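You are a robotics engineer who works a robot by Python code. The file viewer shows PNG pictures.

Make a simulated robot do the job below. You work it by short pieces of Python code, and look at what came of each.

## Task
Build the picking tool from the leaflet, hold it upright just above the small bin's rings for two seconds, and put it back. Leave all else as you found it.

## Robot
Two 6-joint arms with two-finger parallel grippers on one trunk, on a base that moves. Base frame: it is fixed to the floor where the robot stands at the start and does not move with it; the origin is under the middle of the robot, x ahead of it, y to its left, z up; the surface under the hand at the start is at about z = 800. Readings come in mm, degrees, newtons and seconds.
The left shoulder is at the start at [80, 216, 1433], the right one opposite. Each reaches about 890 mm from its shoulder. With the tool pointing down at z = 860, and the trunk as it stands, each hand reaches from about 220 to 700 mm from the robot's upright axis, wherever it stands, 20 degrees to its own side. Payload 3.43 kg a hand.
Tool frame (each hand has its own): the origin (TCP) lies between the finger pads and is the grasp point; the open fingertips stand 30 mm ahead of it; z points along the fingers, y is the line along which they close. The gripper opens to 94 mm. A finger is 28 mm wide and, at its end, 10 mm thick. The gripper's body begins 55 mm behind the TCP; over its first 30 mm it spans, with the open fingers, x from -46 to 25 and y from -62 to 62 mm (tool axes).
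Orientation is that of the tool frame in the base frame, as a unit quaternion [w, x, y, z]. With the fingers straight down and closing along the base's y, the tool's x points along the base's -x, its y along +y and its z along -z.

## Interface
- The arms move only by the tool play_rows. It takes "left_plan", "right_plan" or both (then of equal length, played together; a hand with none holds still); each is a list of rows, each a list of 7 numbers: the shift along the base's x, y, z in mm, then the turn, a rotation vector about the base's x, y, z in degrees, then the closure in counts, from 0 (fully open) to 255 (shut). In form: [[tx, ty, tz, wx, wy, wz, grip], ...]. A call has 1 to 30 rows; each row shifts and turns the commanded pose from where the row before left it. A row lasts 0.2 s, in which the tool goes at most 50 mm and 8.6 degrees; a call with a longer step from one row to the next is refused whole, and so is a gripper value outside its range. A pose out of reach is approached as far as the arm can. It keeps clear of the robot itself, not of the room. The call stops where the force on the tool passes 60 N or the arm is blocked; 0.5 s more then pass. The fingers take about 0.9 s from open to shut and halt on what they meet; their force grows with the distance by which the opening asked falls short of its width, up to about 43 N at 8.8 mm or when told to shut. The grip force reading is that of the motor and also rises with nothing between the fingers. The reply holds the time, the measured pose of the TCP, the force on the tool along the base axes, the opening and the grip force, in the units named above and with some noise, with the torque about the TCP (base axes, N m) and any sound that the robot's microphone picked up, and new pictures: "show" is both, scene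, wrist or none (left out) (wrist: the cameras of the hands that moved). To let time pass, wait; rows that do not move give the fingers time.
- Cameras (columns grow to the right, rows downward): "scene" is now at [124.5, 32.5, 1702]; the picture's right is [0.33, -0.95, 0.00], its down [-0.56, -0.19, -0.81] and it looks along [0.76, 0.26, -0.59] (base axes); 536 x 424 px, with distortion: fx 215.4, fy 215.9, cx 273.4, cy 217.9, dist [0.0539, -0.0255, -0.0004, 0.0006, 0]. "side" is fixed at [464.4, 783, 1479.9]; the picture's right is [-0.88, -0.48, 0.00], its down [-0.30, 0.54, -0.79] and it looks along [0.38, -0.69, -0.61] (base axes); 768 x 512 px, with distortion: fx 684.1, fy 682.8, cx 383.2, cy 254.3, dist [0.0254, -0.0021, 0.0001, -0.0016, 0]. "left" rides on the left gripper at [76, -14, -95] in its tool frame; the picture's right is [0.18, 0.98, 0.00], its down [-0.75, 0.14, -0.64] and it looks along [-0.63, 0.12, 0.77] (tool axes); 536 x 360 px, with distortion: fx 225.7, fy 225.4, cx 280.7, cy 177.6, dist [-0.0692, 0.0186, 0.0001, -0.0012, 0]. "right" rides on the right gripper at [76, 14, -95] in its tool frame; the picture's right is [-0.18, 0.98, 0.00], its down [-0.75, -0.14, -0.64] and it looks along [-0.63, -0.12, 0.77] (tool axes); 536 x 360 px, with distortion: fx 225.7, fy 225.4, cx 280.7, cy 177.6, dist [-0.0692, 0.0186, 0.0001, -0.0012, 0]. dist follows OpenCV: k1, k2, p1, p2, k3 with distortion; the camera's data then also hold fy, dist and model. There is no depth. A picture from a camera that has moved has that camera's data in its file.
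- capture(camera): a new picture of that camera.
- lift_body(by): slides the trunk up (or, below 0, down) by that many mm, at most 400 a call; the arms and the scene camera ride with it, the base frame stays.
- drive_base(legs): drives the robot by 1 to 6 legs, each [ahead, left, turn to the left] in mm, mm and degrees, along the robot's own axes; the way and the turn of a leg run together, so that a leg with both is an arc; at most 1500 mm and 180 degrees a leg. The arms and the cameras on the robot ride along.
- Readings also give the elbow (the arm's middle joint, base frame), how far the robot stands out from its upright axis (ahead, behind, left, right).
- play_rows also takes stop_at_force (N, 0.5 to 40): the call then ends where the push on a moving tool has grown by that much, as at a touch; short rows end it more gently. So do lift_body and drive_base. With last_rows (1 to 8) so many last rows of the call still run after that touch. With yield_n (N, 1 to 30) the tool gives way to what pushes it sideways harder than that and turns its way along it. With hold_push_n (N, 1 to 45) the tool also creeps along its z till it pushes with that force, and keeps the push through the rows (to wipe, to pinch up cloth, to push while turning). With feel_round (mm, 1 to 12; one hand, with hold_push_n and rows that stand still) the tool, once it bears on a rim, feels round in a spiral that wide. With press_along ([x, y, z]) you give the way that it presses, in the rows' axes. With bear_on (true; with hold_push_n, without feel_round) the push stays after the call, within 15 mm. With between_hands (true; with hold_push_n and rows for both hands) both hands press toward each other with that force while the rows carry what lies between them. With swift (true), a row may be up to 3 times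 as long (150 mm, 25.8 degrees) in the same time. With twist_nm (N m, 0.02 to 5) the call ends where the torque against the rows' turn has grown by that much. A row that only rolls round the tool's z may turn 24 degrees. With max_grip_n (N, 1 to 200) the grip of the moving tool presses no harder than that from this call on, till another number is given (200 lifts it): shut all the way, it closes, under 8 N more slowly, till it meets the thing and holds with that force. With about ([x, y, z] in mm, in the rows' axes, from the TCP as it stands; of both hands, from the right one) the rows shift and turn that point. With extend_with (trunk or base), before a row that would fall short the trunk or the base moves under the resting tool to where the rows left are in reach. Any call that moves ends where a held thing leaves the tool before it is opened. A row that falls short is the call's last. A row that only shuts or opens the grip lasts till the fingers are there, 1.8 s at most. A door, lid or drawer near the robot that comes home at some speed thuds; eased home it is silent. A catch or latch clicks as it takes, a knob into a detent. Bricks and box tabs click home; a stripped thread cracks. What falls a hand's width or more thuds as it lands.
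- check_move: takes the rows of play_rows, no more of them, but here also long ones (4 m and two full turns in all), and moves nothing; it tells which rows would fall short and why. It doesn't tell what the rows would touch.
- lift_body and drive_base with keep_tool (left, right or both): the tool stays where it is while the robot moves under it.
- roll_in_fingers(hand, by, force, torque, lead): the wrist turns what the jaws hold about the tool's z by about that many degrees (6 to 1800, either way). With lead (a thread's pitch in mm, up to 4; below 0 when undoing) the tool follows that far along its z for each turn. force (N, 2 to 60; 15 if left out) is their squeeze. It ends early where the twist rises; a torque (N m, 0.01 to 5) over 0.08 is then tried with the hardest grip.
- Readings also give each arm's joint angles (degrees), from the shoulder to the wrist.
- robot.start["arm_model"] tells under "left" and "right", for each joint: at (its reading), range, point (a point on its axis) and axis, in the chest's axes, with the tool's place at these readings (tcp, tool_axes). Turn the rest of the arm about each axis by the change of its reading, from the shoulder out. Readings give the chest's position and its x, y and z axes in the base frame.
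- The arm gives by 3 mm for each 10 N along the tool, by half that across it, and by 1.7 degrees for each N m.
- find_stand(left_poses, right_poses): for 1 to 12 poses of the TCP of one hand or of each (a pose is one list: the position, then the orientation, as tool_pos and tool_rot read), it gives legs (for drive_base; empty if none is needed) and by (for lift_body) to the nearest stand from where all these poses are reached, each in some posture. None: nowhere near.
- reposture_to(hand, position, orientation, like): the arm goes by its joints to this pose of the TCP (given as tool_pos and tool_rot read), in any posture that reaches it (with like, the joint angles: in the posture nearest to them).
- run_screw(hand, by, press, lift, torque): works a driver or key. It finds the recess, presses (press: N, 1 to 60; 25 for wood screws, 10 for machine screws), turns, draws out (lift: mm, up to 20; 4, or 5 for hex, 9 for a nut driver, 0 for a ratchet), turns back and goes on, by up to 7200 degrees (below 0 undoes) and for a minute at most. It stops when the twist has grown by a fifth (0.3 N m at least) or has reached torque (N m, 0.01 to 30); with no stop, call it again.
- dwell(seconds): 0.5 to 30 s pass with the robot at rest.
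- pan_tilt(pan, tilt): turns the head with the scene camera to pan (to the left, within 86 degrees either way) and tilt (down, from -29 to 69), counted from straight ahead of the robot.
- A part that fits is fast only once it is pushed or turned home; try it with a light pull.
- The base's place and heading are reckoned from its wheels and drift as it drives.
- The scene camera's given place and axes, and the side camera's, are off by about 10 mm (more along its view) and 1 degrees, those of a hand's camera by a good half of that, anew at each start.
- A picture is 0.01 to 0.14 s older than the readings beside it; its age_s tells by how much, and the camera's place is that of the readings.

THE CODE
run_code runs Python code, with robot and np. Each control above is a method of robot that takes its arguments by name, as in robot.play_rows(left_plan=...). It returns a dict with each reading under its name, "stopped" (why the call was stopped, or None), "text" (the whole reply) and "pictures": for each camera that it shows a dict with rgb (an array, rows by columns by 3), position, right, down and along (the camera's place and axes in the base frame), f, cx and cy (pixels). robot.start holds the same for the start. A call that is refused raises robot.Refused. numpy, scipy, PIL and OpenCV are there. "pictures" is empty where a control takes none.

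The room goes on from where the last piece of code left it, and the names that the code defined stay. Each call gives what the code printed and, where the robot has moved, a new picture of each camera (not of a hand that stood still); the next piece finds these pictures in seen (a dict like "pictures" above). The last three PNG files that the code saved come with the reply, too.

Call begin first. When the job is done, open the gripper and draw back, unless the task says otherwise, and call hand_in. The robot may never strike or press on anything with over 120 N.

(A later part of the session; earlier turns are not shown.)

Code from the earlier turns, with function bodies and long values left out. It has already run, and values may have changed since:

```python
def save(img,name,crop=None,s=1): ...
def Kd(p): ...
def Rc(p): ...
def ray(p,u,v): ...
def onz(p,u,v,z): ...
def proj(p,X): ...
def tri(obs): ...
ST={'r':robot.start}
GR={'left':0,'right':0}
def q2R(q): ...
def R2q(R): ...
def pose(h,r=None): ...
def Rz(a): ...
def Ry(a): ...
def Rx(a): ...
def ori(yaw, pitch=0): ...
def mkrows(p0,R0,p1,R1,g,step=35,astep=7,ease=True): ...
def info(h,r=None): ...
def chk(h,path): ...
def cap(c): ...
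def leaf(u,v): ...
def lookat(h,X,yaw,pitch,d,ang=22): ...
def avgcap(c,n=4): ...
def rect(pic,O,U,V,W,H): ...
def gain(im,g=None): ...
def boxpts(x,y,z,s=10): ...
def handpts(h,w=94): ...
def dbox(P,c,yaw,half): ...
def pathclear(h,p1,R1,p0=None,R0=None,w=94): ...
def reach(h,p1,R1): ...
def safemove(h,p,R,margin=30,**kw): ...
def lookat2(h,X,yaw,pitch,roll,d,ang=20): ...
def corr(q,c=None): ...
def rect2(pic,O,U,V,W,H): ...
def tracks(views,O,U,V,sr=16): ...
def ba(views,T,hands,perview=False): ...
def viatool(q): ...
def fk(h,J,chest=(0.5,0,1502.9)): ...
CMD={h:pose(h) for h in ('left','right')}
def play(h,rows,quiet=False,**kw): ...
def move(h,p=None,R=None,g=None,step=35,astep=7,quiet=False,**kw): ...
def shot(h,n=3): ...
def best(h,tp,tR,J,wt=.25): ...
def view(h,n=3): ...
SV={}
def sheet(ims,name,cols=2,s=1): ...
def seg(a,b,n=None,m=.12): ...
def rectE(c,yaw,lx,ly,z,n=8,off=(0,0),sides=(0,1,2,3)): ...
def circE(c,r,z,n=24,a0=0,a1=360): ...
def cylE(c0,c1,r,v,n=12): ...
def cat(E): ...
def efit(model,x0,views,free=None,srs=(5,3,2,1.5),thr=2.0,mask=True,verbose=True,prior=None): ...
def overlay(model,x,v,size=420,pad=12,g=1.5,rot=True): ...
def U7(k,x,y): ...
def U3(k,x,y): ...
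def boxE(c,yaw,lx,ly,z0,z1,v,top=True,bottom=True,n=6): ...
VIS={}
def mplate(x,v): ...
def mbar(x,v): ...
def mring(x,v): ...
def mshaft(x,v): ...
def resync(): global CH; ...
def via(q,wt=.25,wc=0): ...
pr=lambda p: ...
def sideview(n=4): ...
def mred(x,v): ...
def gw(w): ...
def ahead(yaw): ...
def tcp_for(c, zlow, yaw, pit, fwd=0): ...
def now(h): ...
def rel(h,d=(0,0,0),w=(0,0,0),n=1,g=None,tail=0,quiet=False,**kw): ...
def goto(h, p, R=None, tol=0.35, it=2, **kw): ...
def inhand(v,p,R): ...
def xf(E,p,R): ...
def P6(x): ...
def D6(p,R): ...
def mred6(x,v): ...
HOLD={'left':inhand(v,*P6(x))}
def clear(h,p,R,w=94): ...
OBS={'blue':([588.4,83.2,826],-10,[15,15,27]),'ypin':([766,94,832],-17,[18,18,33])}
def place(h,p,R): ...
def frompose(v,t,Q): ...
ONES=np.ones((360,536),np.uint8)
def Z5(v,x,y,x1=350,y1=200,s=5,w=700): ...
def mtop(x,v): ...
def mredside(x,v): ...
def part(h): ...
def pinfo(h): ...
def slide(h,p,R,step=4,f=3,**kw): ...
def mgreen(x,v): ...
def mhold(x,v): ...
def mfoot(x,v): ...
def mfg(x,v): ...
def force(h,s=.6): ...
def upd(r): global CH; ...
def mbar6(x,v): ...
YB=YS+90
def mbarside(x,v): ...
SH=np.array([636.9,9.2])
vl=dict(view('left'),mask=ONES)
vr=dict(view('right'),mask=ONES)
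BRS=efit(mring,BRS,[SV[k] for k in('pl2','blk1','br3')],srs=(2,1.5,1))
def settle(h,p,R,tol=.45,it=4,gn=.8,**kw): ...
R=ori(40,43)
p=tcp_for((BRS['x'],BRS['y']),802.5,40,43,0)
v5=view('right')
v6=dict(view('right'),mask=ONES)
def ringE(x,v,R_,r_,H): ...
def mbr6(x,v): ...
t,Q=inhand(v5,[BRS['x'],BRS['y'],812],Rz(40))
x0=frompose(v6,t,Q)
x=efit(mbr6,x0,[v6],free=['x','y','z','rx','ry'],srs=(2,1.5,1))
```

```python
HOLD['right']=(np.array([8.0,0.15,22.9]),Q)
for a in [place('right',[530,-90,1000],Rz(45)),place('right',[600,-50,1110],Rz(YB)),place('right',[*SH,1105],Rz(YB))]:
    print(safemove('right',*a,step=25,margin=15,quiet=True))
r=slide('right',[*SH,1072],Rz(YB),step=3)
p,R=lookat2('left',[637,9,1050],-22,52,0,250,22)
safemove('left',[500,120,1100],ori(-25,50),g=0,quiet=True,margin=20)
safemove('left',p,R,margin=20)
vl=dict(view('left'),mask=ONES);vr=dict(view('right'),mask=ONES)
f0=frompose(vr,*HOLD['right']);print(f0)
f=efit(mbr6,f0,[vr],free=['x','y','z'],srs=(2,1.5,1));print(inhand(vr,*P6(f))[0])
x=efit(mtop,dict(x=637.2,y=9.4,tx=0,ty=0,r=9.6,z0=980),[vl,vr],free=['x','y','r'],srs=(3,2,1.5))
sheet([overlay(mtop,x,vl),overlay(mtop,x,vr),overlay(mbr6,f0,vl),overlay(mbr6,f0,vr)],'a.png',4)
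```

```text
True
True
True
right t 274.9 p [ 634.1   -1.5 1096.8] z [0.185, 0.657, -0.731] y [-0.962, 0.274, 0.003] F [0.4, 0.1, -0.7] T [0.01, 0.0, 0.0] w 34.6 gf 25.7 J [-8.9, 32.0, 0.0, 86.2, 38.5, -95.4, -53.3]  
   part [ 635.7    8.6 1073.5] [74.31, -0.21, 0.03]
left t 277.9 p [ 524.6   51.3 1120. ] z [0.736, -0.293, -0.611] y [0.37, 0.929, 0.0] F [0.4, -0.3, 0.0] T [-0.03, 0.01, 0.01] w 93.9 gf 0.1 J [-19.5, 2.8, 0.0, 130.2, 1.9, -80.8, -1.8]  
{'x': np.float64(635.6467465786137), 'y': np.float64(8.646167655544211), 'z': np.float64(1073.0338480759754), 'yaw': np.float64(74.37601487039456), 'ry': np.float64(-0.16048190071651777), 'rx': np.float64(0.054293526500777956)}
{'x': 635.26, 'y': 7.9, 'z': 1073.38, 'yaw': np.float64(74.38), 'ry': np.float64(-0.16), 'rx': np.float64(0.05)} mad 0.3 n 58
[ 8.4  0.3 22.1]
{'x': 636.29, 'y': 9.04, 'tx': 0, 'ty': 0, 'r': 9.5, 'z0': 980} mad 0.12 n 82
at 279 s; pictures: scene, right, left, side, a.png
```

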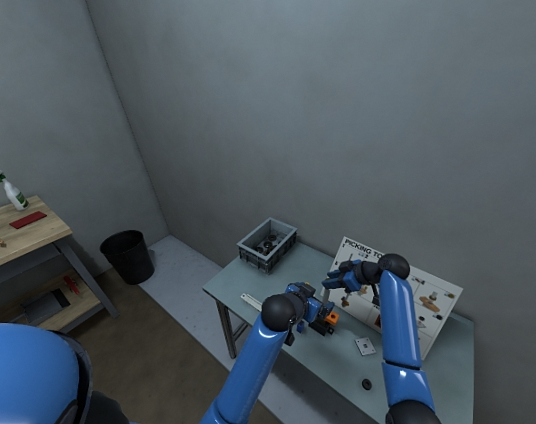

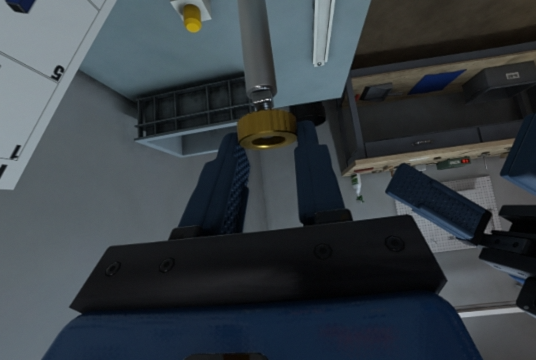

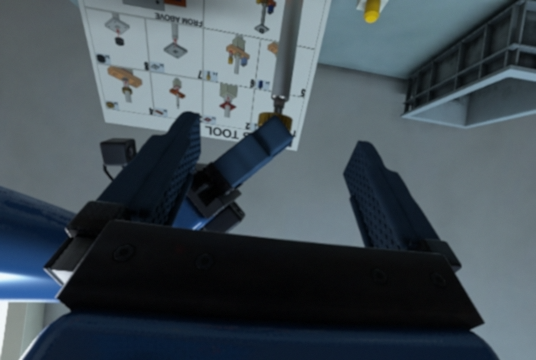

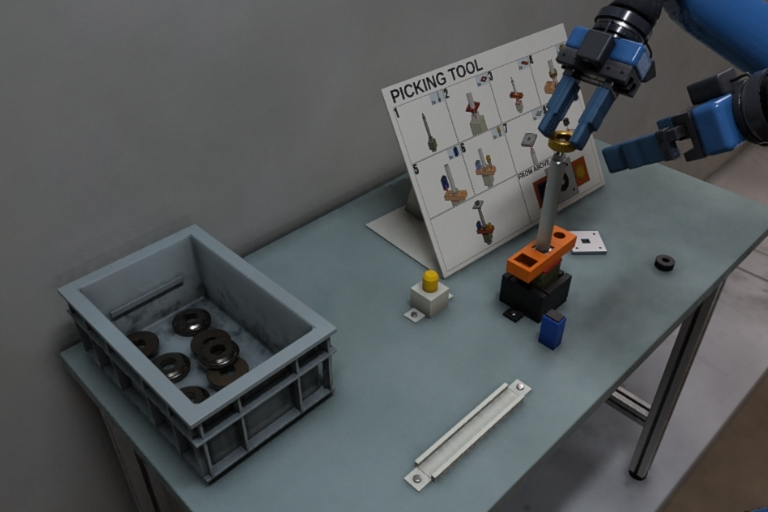

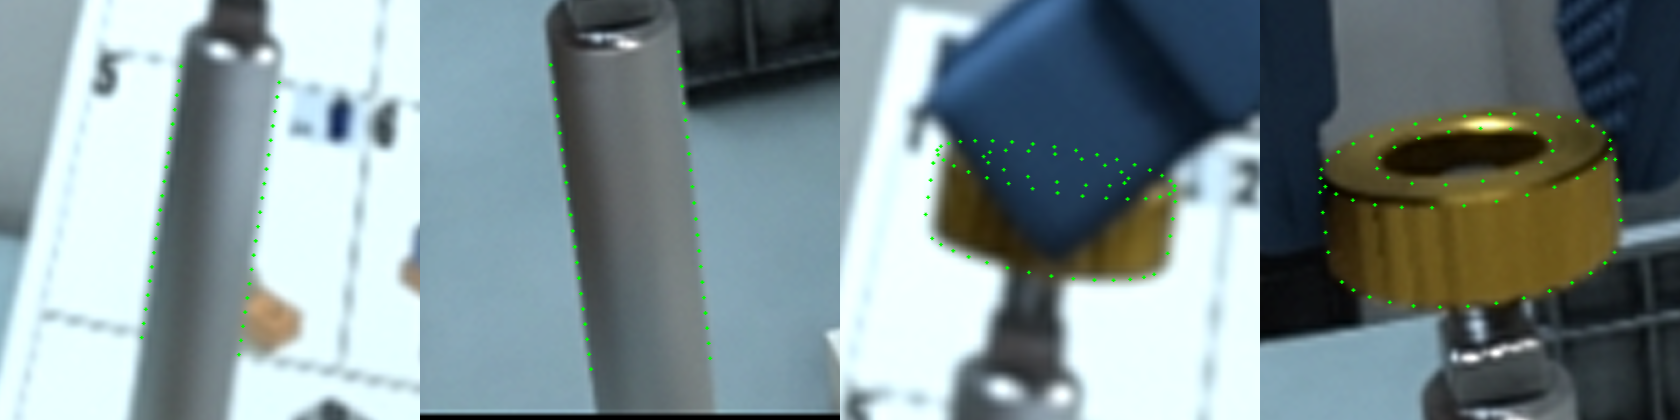

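```python
def guided(h,zend,seg_=12,f=4,k=.25,F0=(0,0,0),row=1.0,maxit=30,stall=3):
    st=0
    for i in range(maxit):
        z0=part(h)[0][2]
        if z0<zend+.5: return 'done'
        d=min(seg_,z0-zend);r=rel(h,(0,0,-d),n=max(2,int(d/row)),stop_at_force=f,quiet=True)
        snd=[l for l in r['text'].split('\n') if any(a in l.lower() for a in('sound','click','thud'))]
        F=force(h,.5)-F0;p=part(h)[0];print(p,'F',F,'T',ST['r'][h+'_ft_torque'],'stop' if r['stopped'] else '',snd)
        st=st+1 if (r['stopped'] and z0-p[2]<.8) else 0
        if st>=stall: return 'stall'
        if np.hypot(*F[:2])>.7: rel(h,np.r_[np.clip(k*F[:2],-.7,.7),0],quiet=True)
    return 'maxit'
r=rel('right',(0.9,0.7,-12),n=10,stop_at_force=3);pinfo('right')
print(guided('right',1030,seg_=10,F0=(0,0,-.7)))
```

```text
right t 281.2 p [ 635.    -0.1 1082.9] z [0.186, 0.656, -0.732] y [-0.961, 0.275, 0.001] F [0.0, -0.7, -0.4] T [-0.01, 0.0, 0.04] w 34.6 gf 25.9 J [-9.0, 31.6, 0.0, 84.5, 38.4, -93.6, -54.6]  
   part [ 637.6   10.1 1060.8] [74.31, -0.28, -0.06]
[ 636.5   10.1 1050.7] F [-0.3 -0.   0.2] T [-0.03, -0.06, 0.0]  []
[ 638.     9.3 1039.9] F [ 0.   0.1 -0.1] T [-0.02, 0.02, 0.0]  []
[ 636.6   10.  1030.6] F [ 0.4 -0.6  0. ] T [0.0, 0.0, 0.01]  []
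[ 637.2   10.1 1030.3] F [-0.1  0.2 -0.4] T [-0.01, -0.01, -0.01]  []
done
at 290 s; pictures: scene, right, side
```

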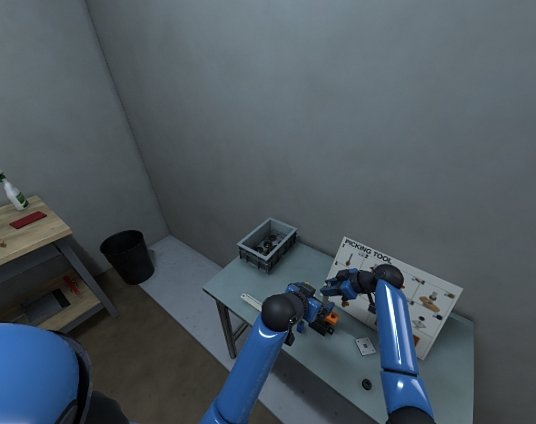

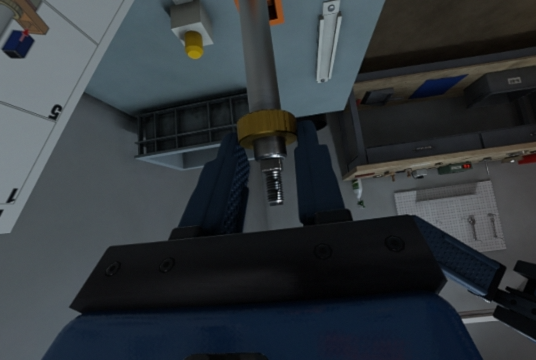

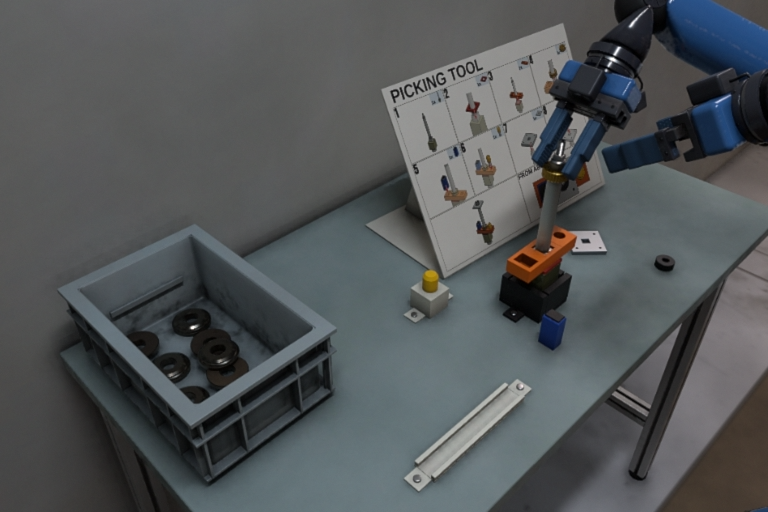

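```python
print(guided('right',935,seg_=24,row=2,F0=(0,0,-.7)))
p,R=lookat2('left',[637,9,905],-20,55,0,245,22)
safemove('left',p,R,margin=18)
print(guided('right',909,seg_=8,row=.7,F0=(0,0,-.7),stall=2))
vl=dict(view('left'),mask=ONES);vr=dict(view('right'),mask=ONES)
sheet([gain(vl['rgb'][40:170,200:350][::-1,::-1],1.6),gain(vr['rgb'][50:180,190:340][::-1,::-1],2)],'a.png',2,5)
```

```text
[ 637.7    9.5 1005.4] F [-0.3 -0.2  0.4] T [0.0, -0.02, 0.0]  []
[637.3   9.3 982.4] F [-0.6 -0.3 -0.3] T [0.0, 0.01, -0.02]  []
[637.3  10.1 957.4] F [0.2 0.1 0.4] T [0.02, 0.02, 0.01]  []
[637.7  10.2 935.8] F [-1.1  0.  -0.1] T [-0.02, 0.01, -0.01]  []
[636.3  10.  934.5] F [ 0.4  0.1 -0. ] T [-0.02, -0.05, -0.02]  []
done
left t 306.8 p [525.2  48.4 966.4] z [0.77, -0.283, -0.573] y [0.344, 0.939, -0.0] F [0.0, -0.6, 0.5] T [0.02, -0.02, -0.01] w 93.9 gf 0.1 J [-20.8, -7.5, 0.0, 109.9, -0.7, -47.3, 0.8]  
[637.8   9.1 925.7] F [-0.9  0.1  0.4] T [0.02, 0.02, -0.01]  []
[637.3   8.9 918.6] F [-0.1  0.2  0.3] T [0.0, 0.03, 0.03]  []
(cmd resync)
[637.4  10.5 917.8] F [-0.5 -0.6 -1.3] T [-0.1, 0.01, 0.01] stop []
(cmd resync)
[637.1  10.  917.1] F [-0.3 -0.9  1.4] T [0.03, -0.04, -0.01] stop []
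(cmd resync)
[637.1  10.  917.1] F [-0.3  0.3  1.8] T [0.02, -0.02, -0.06] stop []
(cmd resync)
[636.5   8.8 917.8] F [0.6 1.5 1.6] T [0.09, -0.04, 0.01] stop []
stall
at 322 s; pictures: scene, right, left, side, a.png
```

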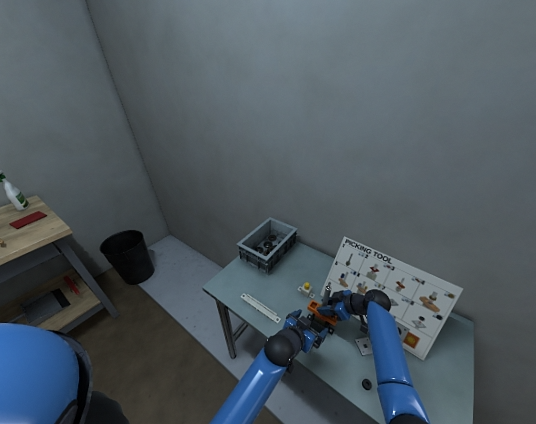

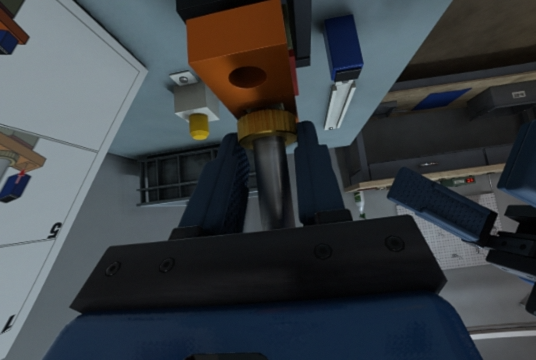

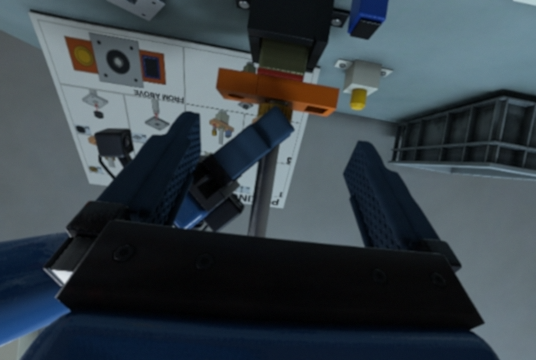

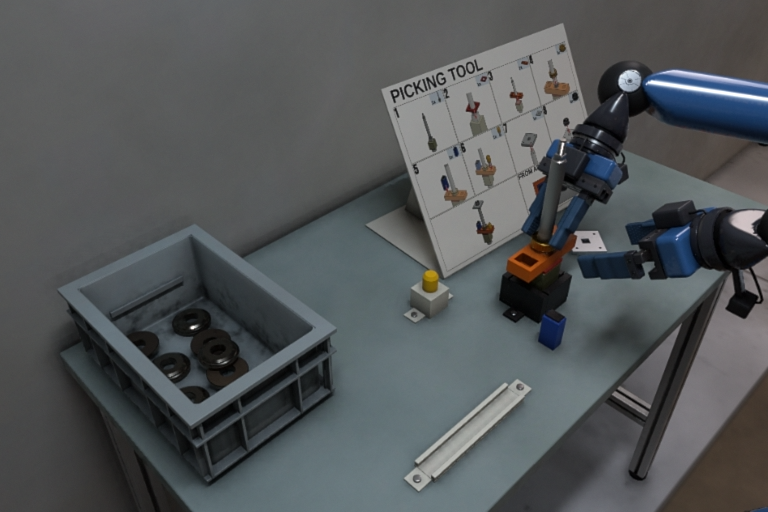

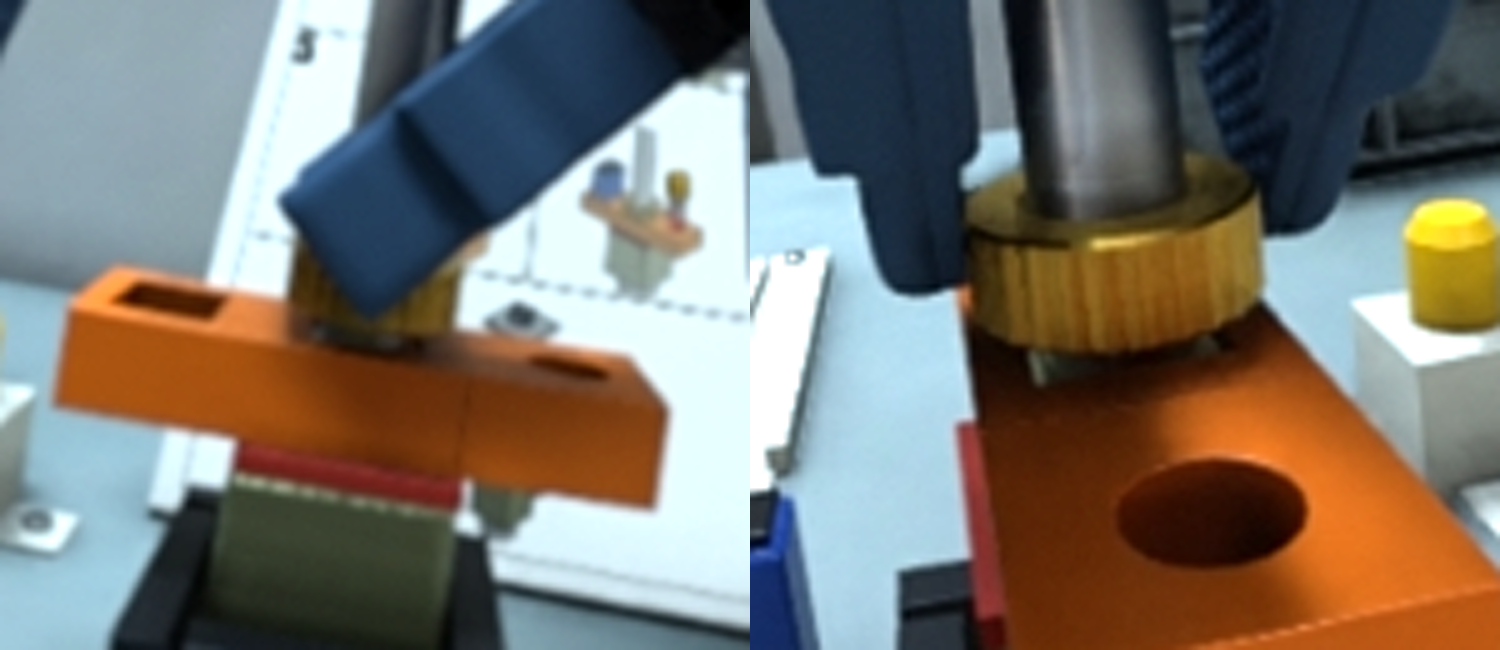

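```python
safemove('left',[520,300,1000],ori(-30,50),quiet=True,margin=15)
def yawof(h):
    y=now(h)[1].apply([0,1,0]);return np.degrees(np.arctan2(-y[0],y[1]))
def arcrows(h,c,ang,dz,g,da=5,p0=None):
    p0=now(h)[0] if p0 is None else p0
    n=max(2,int(np.ceil(abs(ang)/da)));f=np.r_[.4,.8,np.ones(n-2),.6,.2];f/=f.sum()
    c=np.array([c[0],c[1],p0[2]]);rows=[];p=p0.copy()
    for k in f:
        q=c+Rz(ang*k).apply(p-c);rows.append([float(q[0]-p[0]),float(q[1]-p[1]),float(dz*k),0,0,float(ang*k),g]);p=q
    return rows
ctr=part('right')[0]
rows=arcrows('right',ctr,-100,-.6,255);print(robot.check_move(right_plan=rows)['text'])
p0,R0=now('right')
for a in(15,-50,-100,-110): print(a,clear('right',ctr+Rz(a).apply(p0-ctr),Rz(a)*R0,44))
rel('right',(0,0,-.5),quiet=True,tail=1);print(force('right'))
for i in range(4):
    r=play('right',arcrows('right',part('right')[0],-25,-.15,255,da=4),twist_nm=.25,quiet=True);F=force('right',.5)
    print(round(yawof('right'),1),part('right')[0],F,ST['r']['right_ft_torque'],r['stopped'],[l for l in r['text'].split('\n') if 'sound' in l])
    if r['stopped'] or np.abs(F).max()>12: break
```

```text
every row is in reach
15 {'leaf': (112, 'body'), 'table': (108, 'fing'), 'shaft': (4, 'body'), 'holder': (33, 'fing'), 'bin': (289, 'fing'), 'other': (234, 'fing'), 'blue': (79, 'fing'), 'ypin': (111, 'fing'), 'bar': (9, 'fing')}
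-50 {'leaf': (131, 'fing'), 'table': (108, 'fing'), 'shaft': (4, 'body'), 'holder': (33, 'fing'), 'bin': (285, 'fing'), 'other': (196, 'body'), 'blue': (66, 'fing'), 'ypin': (124, 'fing'), 'bar': (8, 'fing')}
-100 {'leaf': (143, 'fing'), 'table': (108, 'fing'), 'shaft': (3, 'body'), 'holder': (33, 'fing'), 'bin': (274, 'body'), 'other': (109, 'body'), 'blue': (80, 'fing'), 'ypin': (111, 'fing'), 'bar': (8, 'fing')}
-110 {'leaf': (139, 'fing'), 'table': (108, 'fing'), 'shaft': (3, 'body'), 'holder': (33, 'fing'), 'bin': (262, 'body'), 'other': (81, 'body'), 'blue': (84, 'fing'), 'ypin': (109, 'fing'), 'bar': (8, 'fing')}
[2.2 1.3 1.7]
48.8 [636.7   9.3 916.9] [ 0.2 -0.5  0.7] [-0.03, -0.03, 0.0] None []
23.9 [636.7   9.  917.1] [2.  0.5 1.9] [0.02, -0.07, 0.01] None []
-0.9 [637.4   9.6 917.8] [ 0.2 -0.6  1.5] [0.0, 0.04, -0.04] None []
-25.9 [636.3   9.7 916.3] [ 2.4 -0.3  1.5] [0.03, -0.1, 0.05] None []
at 336 s; pictures: scene, right, left, side
```

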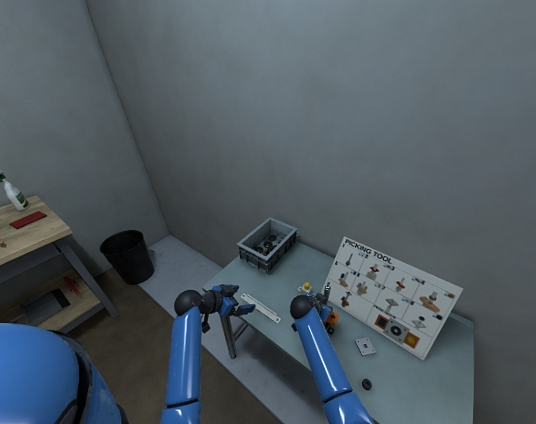

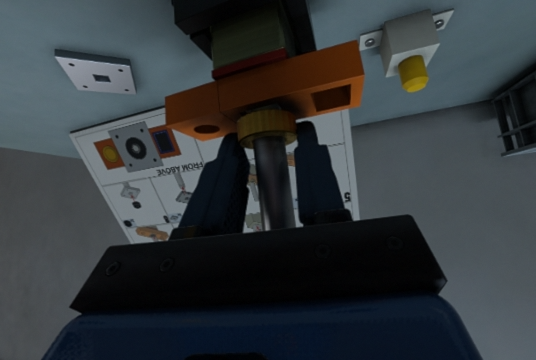

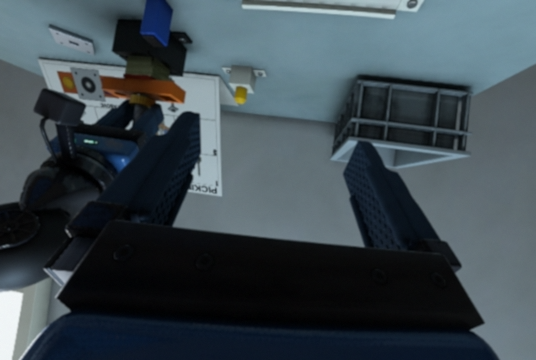

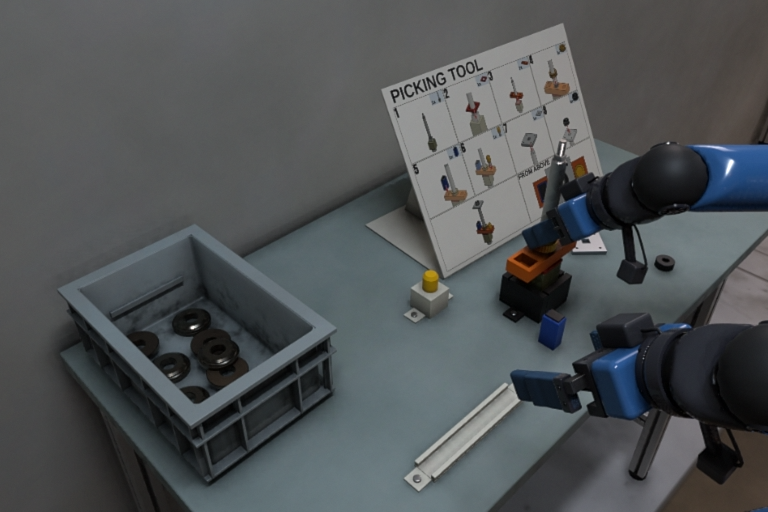

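```python
AX=np.array([636.9,9.5])
def mbarfix(x,v):
    E=rectE((0,0),0,115.5,37.8,0,8,sides=(0,2))+rectE((0,0),0,115.5,37.8,-20,16,sides=(1,))+[seg((s*57.75,18.9,0),(s*57.75,18.9,-20),6) for s in(1,-1)]+[seg((s*22,18.9,0),(s*57,18.9,0)) for s in(1,-1)]+rectE((0,0),0,20.7,26.7,0,5,off=(40.9,0))+circE((-40.9,0),8.3,0,16)
    return xf(E,*P6(x))
def gap(znut,show=None):
    v=dict(view('right',2),mask=ONES)
    b=efit(mbarfix,dict(x=AX[0],y=AX[1],z=900,yaw=YB,ry=0,rx=0),[v],free=['x','y','z','yaw'],srs=(3,2,1.2),verbose=False)
    n=efit(mbr6,dict(x=b['x'],y=b['y'],z=znut+b['z']-900,yaw=0,ry=0,rx=0),[v],free=['z'],srs=(2.5,1.5,1),verbose=False)
    if show: sheet([overlay(mbarfix,b,v,600,g=2.2),overlay(mbr6,n,v,600,pad=25,g=2.2)],show,2)
    print('   bar',np.array([b[k] for k in('x','y','z','yaw')]),'gap',round(n['z']-12-b['z'],2));return n['z']-b['z']+900
def nutpose(yaw,zlow): return tcp_for(AX,zlow,yaw,43,0.5),ori(yaw,43)
def stroke(zlow,y0=85,y1=-28,dz=-.6,tw=.25,grip=30):
    rel('right',g=gw(44),quiet=True)
    p,R=nutpose(y0,zlow);p0,R0=now('right');ya=yawof('right')
    rows=np.array(arcrows('right',AX,y0-ya,0,GR['right'],da=7));pe=p0+rows[:,:3].sum(0);rows[:,:3]+=(p-pe)/len(rows)
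    r=play('right',[[*map(float,w[:6]),GR['right']] for w in rows],quiet=True)
    e=now('right')[0]-p
    if r['stopped']: print('back swing stopped',r['stopped']);return r
    rel('right',g=255,max_grip_n=grip,quiet=True)
    F0=force('right',.5)
    r=play('right',arcrows('right',AX,y1-y0,dz,255,da=5),twist_nm=tw,quiet=True);F=force('right',.5)
    print('err',e,'F0',F0,'-> yaw',round(yawof('right'),1),'z',now('right')[0][2].round(1),'F',F,'T',ST['r']['right_ft_torque'],'w',ST['r']['right_grip_width'],r['stopped'],[l for l in r['text'].split('\n') if 'sound' in l])
    return r
zn=gap(916.5)
for i in range(3):
    r=stroke(zn-9,dz=-1.0)
    if r['stopped']: break
    zn=gap(zn-.5,'a.png')
```

```text
bar [637.2   9.5 900.1  72.5] gap 4.54
err [2.2 1.2 0.4] F0 [-0.8  0.3 -0.2] -> yaw -28.0 z 937.9 F [1.5 2.3 0.1] T [0.18, -0.16, 0.1] w 34.6 None []
   bar [639.1   4.2 898.3  72.1] gap 4.67
err [-0.4 -0.9  0.8] F0 [-0.7  0.  -0.1] -> yaw -28.2 z 938.7 F [2.  0.3 1.1] T [0.04, -0.12, 0.04] w 35.3 None []
   bar [636.9   9.2 900.   71.8] gap 3.44
err [-0.1  1.   2. ] F0 [ 0.5 -0.5  1. ] -> yaw -27.8 z 938.6 F [1.  1.7 0.4] T [0.09, -0.04, 0.02] w 34.9 None []
   bar [637.1   7.9 899.4  71.5] gap 3.34
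at 376 s; pictures: scene, side, a.png
```

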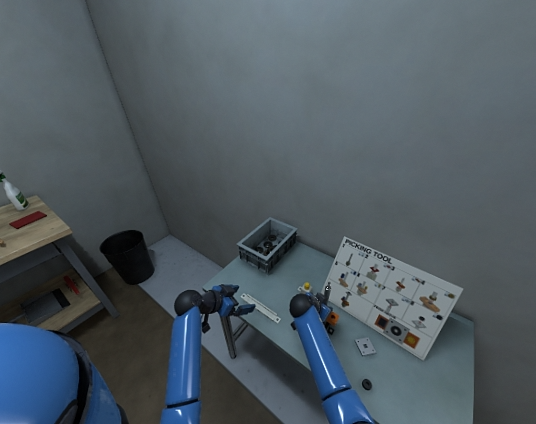

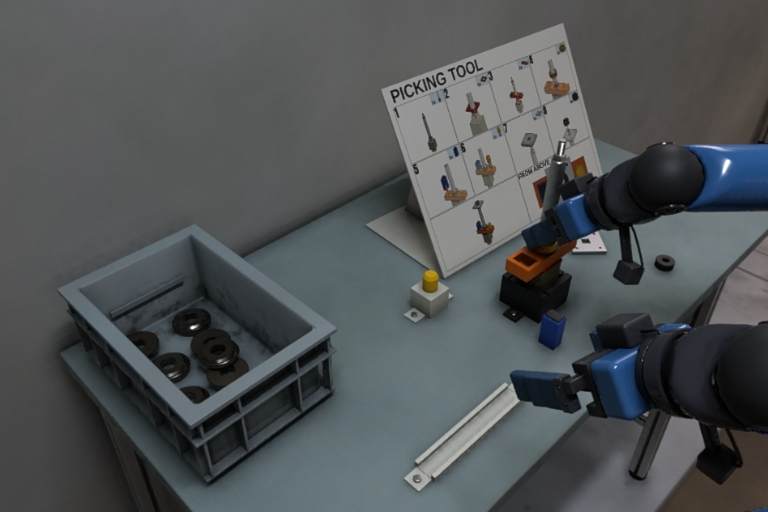

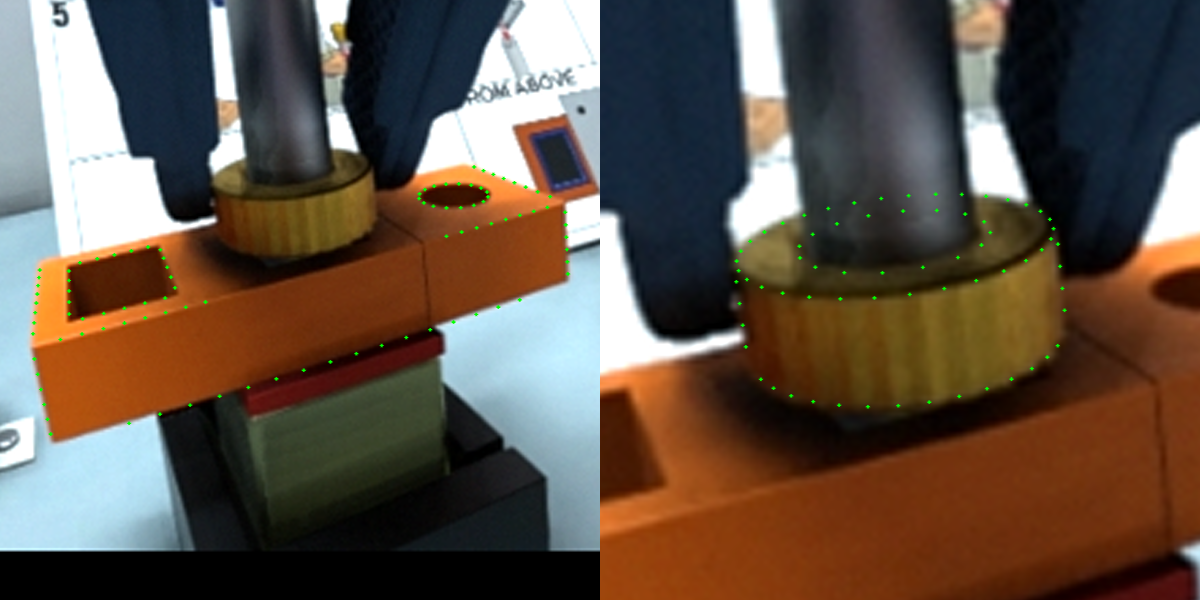

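```python
def stroke(zlow,y0=85,y1=-28,dz=-.6,tw=.25,grip=30,da=5):
    rel('right',g=gw(44),quiet=True)
    p,R=nutpose(y0,zlow);p0,R0=now('right');ya=yawof('right')
    rows=np.array(arcrows('right',AX,y0-ya,0,GR['right'],da=7));pe=p0+rows[:,:3].sum(0);rows[:,:3]+=(p-pe)/len(rows)
    r=play('right',[[*map(float,w[:6]),GR['right']] for w in rows],quiet=True)
    if r['stopped']: print('back swing stopped',r['stopped']);return r
    e=now('right')[0]-p
    if np.linalg.norm(e)>1.3: rel('right',-.6*e,(R*now('right')[1].inv()).as_rotvec(degrees=True)*.6,tail=2,quiet=True);e=now('right')[0]-p
    rel('right',g=255,max_grip_n=grip,quiet=True)
    F0=force('right',.5)
    r=play('right',arcrows('right',AX+e[:2]*.8,y1-y0,dz,255,da=da),twist_nm=tw,quiet=True);F=force('right',.5)
    print('err',e,'F0',F0,'-> yaw',round(yawof('right'),1),'z',now('right')[0][2].round(1),'F',F,'T',ST['r']['right_ft_torque'],'w',ST['r']['right_grip_width'],r['stopped'],[l for l in r['text'].split('\n') if 'sound' in l])
    return r
for i in range(5):
    r=stroke(max(zn-9,904),dz=-.7)
    if r['stopped']: break
    zn=gap(zn-.5,'a.png')
```

```text
err [-0.2  0.1 -1.2] F0 [ 0.3 -0.3  0.1] -> yaw -28.0 z 936.0 F [ 2.2 -1.1 -0.1] T [-0.09, -0.09, 0.0] w 34.2 None []
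   bar [636.4   9.7 900.7  72.2] gap 3.11
err [-0.6  0.4 -0.6] F0 [-0.3 -0.4  0.6] -> yaw -27.9 z 937.3 F [1.4 1.7 0.2] T [0.12, -0.06, 0.06] w 34.6 None []
   bar [637.1   8.4 899.9  72.1] gap 2.31
(cmd resync)
err [-0.  -0.7  0.4] F0 [-0.1 -0.3  1.3] -> yaw -27.8 z 937.3 F [0.9 1.1 0.1] T [0.1, -0.02, 0.05] w 35.3 None []
   bar [637.1   8.6 899.9  71.6] gap 1.85
err [-0.2 -0.1 -0.7] F0 [-0.4  0.5  0.6] -> yaw -28.0 z 936.6 F [ 2.9  0.9 -0.1] T [0.07, -0.12, 0.07] w 34.7 None []
   bar [636.6   9.1 900.2  71.8] gap 0.98
err [0.9 0.  0.2] F0 [-0.3 -0.5  0.2] -> yaw -27.7 z 933.8 F [-0.6  0.4 -2.5] T [0.08, 0.1, 0.02] w 34.4 None []
   bar [637.9   8.8 900.3  71. ] gap 1.05
at 444 s; pictures: scene, right, side, a.png
```

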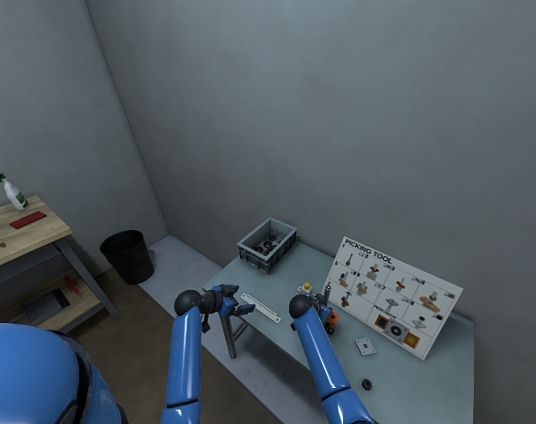

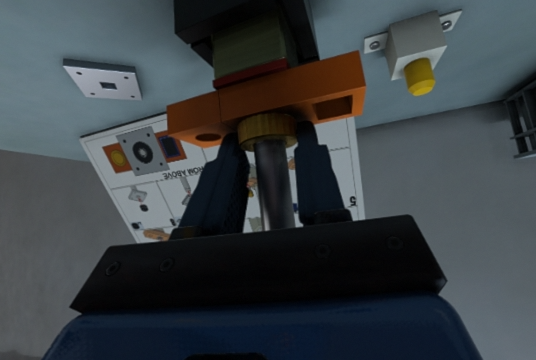

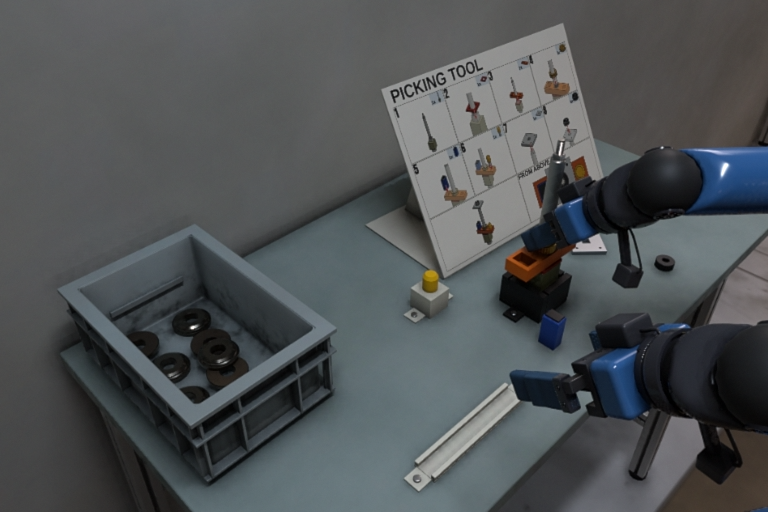

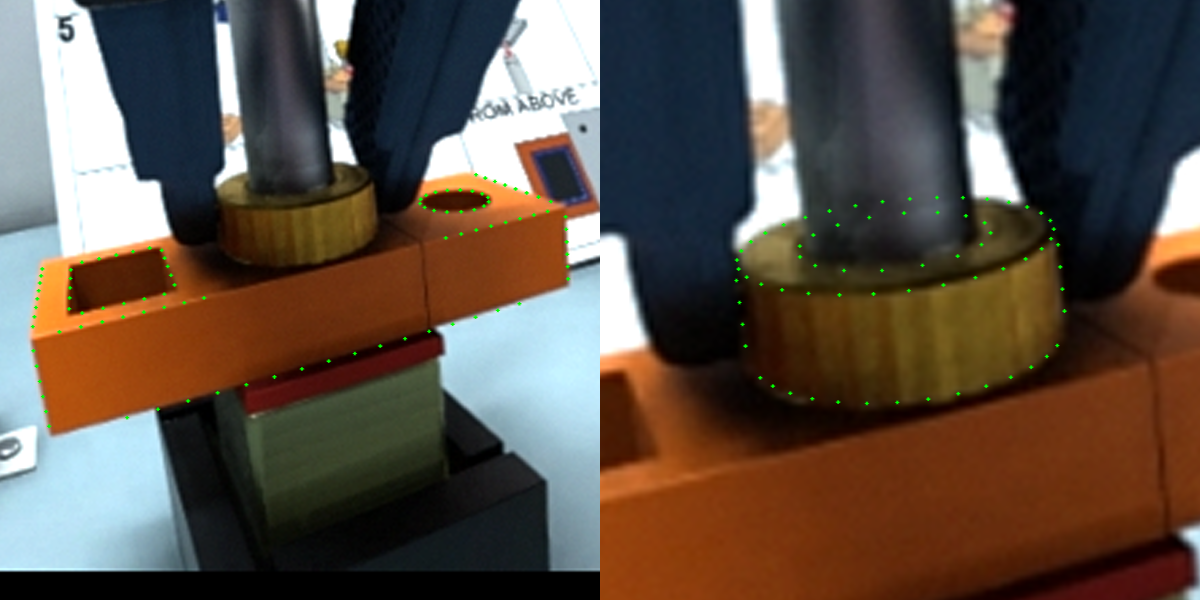

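```python
for i in range(4):
    r=stroke(904.8,dz=-.6,da=4.2,tw=.3)
    if r['stopped']: print(r['text']);break
    zn=gap(max(zn-.4,912),'a.png')
```

```text
(cmd resync)
err [-0.2 -0.2 -0.9] F0 [ 1.1  0.5 -0.1] -> yaw -24.1 z 935.0 F [-0.5 -1.2  0.1] T [-0.01, -0.01, -0.02] w 35.1 stopped in row 28 (right hand): the torque grew by the amount asked; the commanded pose is now the measured one []
time_s: 460.4
left_tool_pos: [520.8, 303.1, 1000.8]
left_tool_rot: [0.408, 0.235, 0.876, -0.108]
left_wrist_force: [0.5, -0.4, 0.7]
left_ft_torque: [-0.03, 0.02, -0.01]
left_grip_width: 93.9
left_gripper_force: 0.0
left_joint angles: [28.7, -0.2, 0.0, 110.9, 41.4, -81.6, -53.9]
left_elbow: [109.7, 232.8, 1052.9]
right_tool_pos: [627.7, 13.8, 935.9]
right_tool_rot: [0.358, 0.193, 0.91, -0.078]
right_wrist_force: [0.2, -1.4, -1.3]
right_ft_torque: [-0.01, 0.03, -0.06]
right_grip_width: 35.1
right_gripper_force: 25.0
right_joint angles: [-34.4, 25.6, 0.0, 67.5, -37.8, -71.8, 63.7]
right_elbow: [235.7, -109.5, 1103.9]
right joints allow a turn about the tool's z of: [100.0, -230.0]
trunk travel left (down, up): [-748.0, 92.0]
robot x, y, heading: [3.0, 0.1, 0.1]
stands out: [666.0, 332.0, 445.0, 313.0]
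chest position: [1.3, -0.1, 1415.5]
chest axes: [[1.0, 0.0, -0.0001], [0.0, 1.0, 0.0001], [0.0001, -0.0001, 1.0]]
head pan, tilt: [19.0, 36.3]
stopped in row 28 (right hand): the torque grew by the amount asked; the commanded pose is now the measured one
at 461 s; pictures: scene, right, side
```

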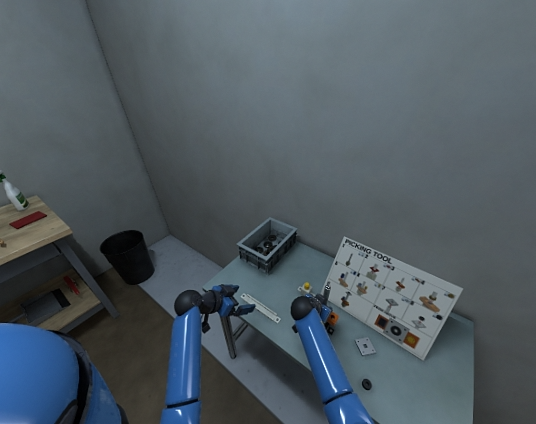

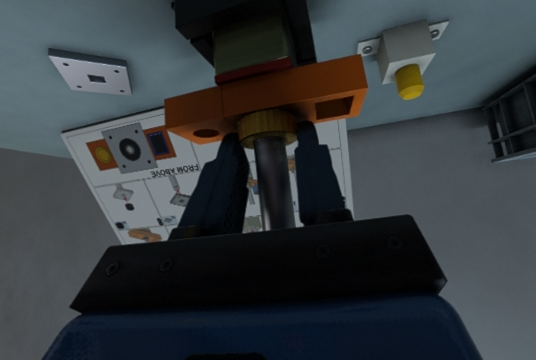

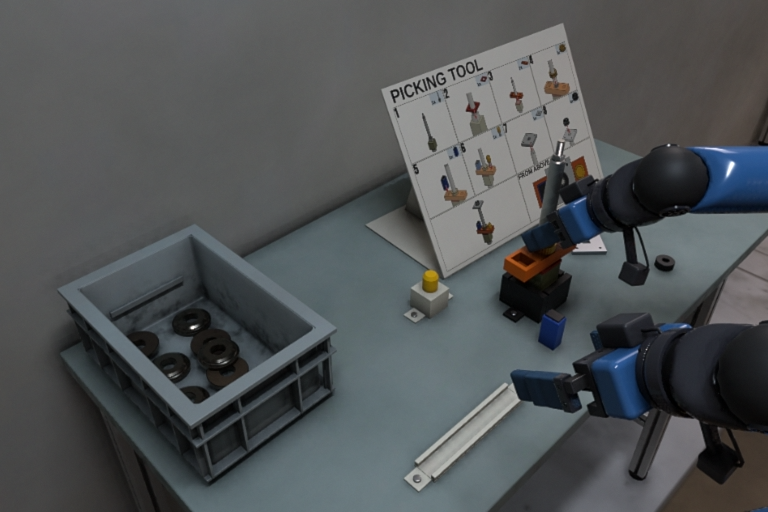

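```python
zn=gap(912.3,'a.png')
r=stroke(904.8,y0=20,y1=17,dz=0,da=1,tw=.45,grip=40)
for i in range(8):
    c_=now('right')[0]+ahead(yawof('right'))*10.7
    r=play('right',arcrows('right',c_,-3,0,255,da=1),twist_nm=.45,quiet=True);F=force('right',.5)
    T_=np.mean([robot.dwell(seconds=.5)['right_ft_torque'] for k in range(2)],0)
    print(round(yawof('right'),1),F,T_.round(2).tolist(),r['stopped'],[l for l in r['text'].split('\n') if 'sound' in l])
    if r['stopped'] or T_[2]>.45: break
zn=gap(912.2,'b.png')
```

```text
bar [636.4  10.  900.3  73.9] gap 0.4
err [-1.7 -0.6 -0.4] F0 [-0.7 -0.2  0.3] -> yaw 17.4 z 936.5 F [-3.  -1.1 -0.4] T [-0.03, 0.12, 0.12] w 34.4 None []
14.4 [-0.8 -1.  -0. ] [-0.04, 0.04, 0.14] None []
11.6 [-0.8 -1.7  0.1] [-0.02, -0.02, 0.16] None []
8.5 [-1.2 -0.8  0.1] [-0.04, -0.0, 0.24] None []
5.6 [-1.6 -0.5 -0.2] [0.01, 0.02, 0.26] None []
2.7 [-1.9  2.   0.2] [0.06, 0.02, 0.32] None []
-0.4 [-2.3  1.5  0.7] [0.02, 0.0, 0.29] None []
-3.2 [-1.9  1.6 -0.4] [0.01, 0.04, 0.34] None []
-6.3 [-1.2  1.1  0.5] [-0.02, -0.02, 0.34] None []
   bar [637.7   9.8 899.4  70.4] gap 1.27
at 491 s; pictures: scene, right, side, a.png, b.png
```

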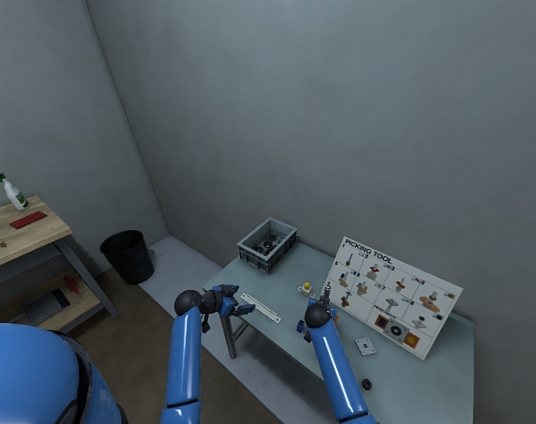

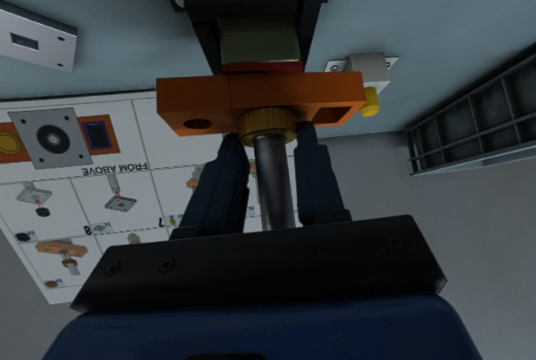

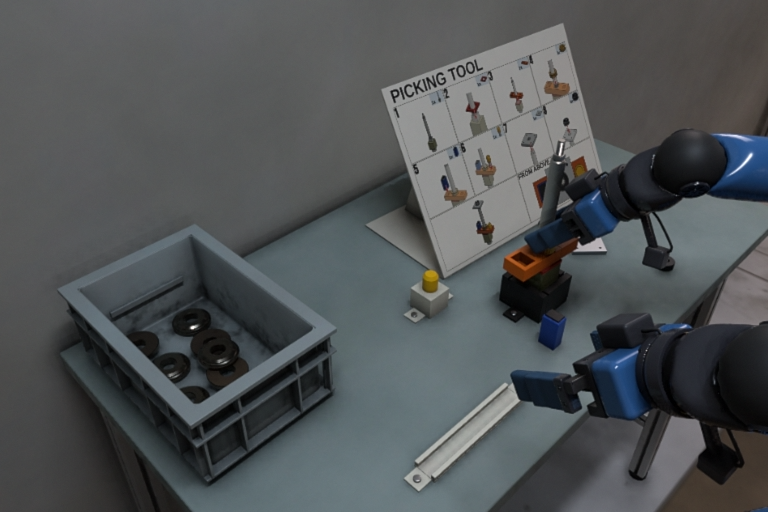

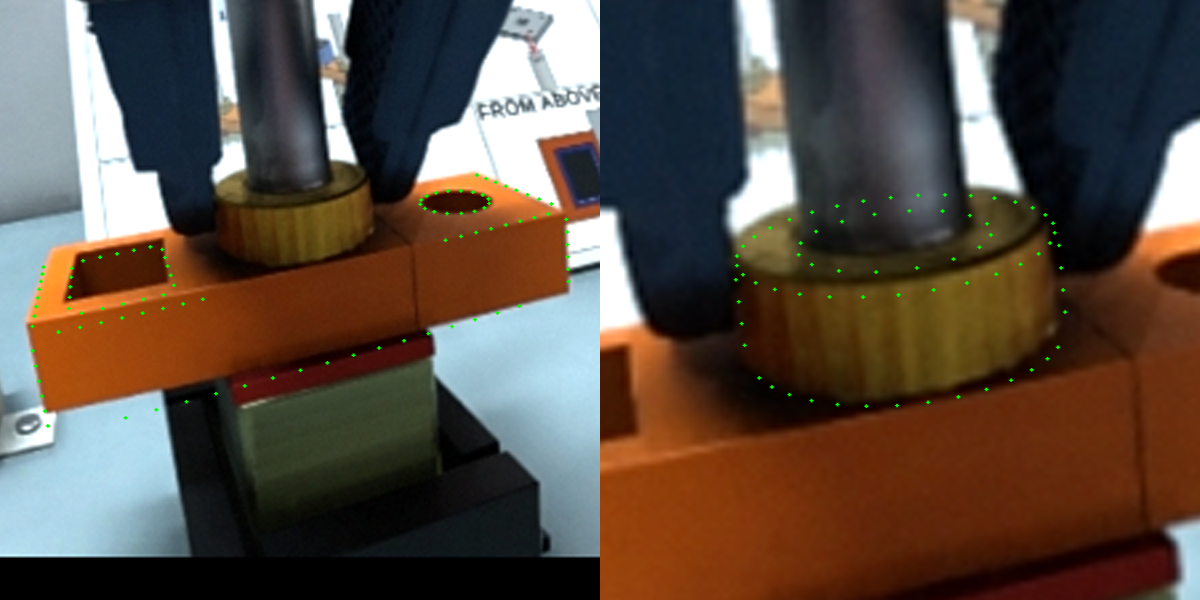

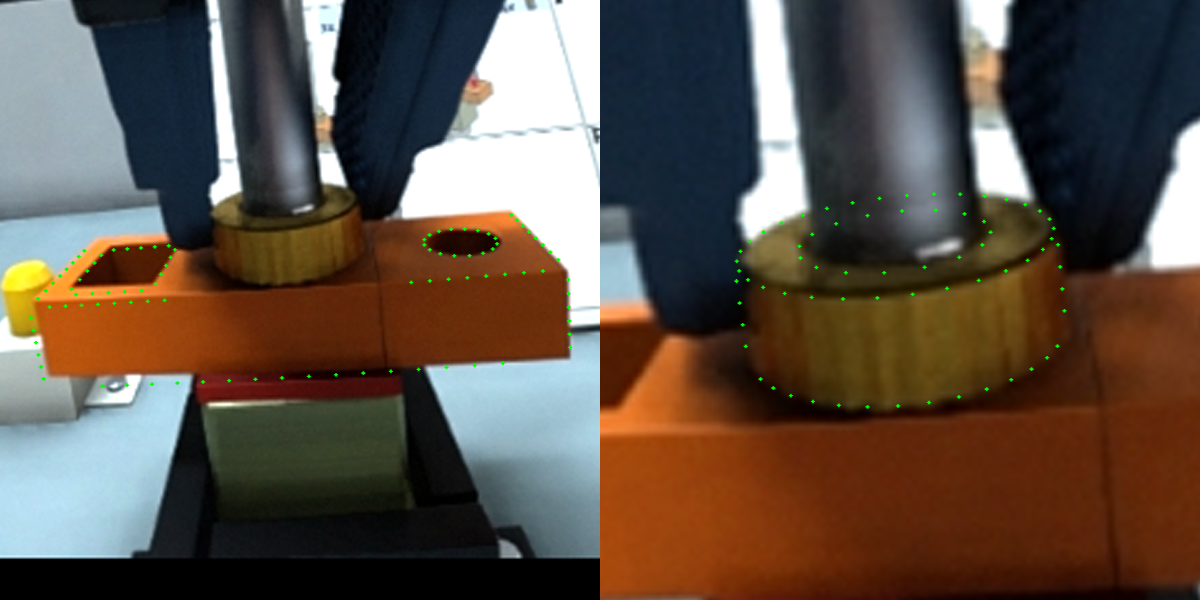

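```python
ims=[gain(avgcap('right',2)['rgb'][95:160,225:310][::-1,::-1],2.5)]
for i in range(6):
    c_=now('right')[0]+ahead(yawof('right'))*10.7
    r=play('right',arcrows('right',c_,-4,0,255,da=1),twist_nm=.3,quiet=True);F=force('right',.5)
    T_=np.mean([robot.dwell(seconds=.5)['right_ft_torque'] for k in range(2)],0)
    print(round(yawof('right'),1),F,T_.round(2).tolist(),ST['r']['right_grip_width'],ST['r']['right_gripper_force'],r['stopped'],[l for l in r['text'].split('\n') if 'sound' in l])
    ims.append(gain(avgcap('right',2)['rgb'][95:160,225:310][::-1,::-1],2.5))
    if r['stopped'] or T_[2]>.6: break
sheet(ims,'a.png',3,6)
```

```text
-10.2 [-1.4  0.1  0.1] [0.0, 0.02, 0.3] 34.1 43.5 None []
-14.4 [0.3 1.8 0.4] [0.02, -0.02, 0.42] 34.3 42.7 None []
-18.0 [-2.1  2.6  0.4] [0.07, 0.04, 0.38] 34.3 43.8 None []
-22.2 [ 1.8 -0.9  2. ] [-0.07, -0.07, 0.42] 34.0 43.1 None []
-26.1 [-1.9 -1.5  0.1] [0.06, -0.0, 0.41] 34.3 43.0 None []
-30.1 [-0.3  2.1 -0. ] [0.08, -0.02, 0.46] 34.3 43.0 None []
at 513 s; pictures: scene, right, side, a.png
```

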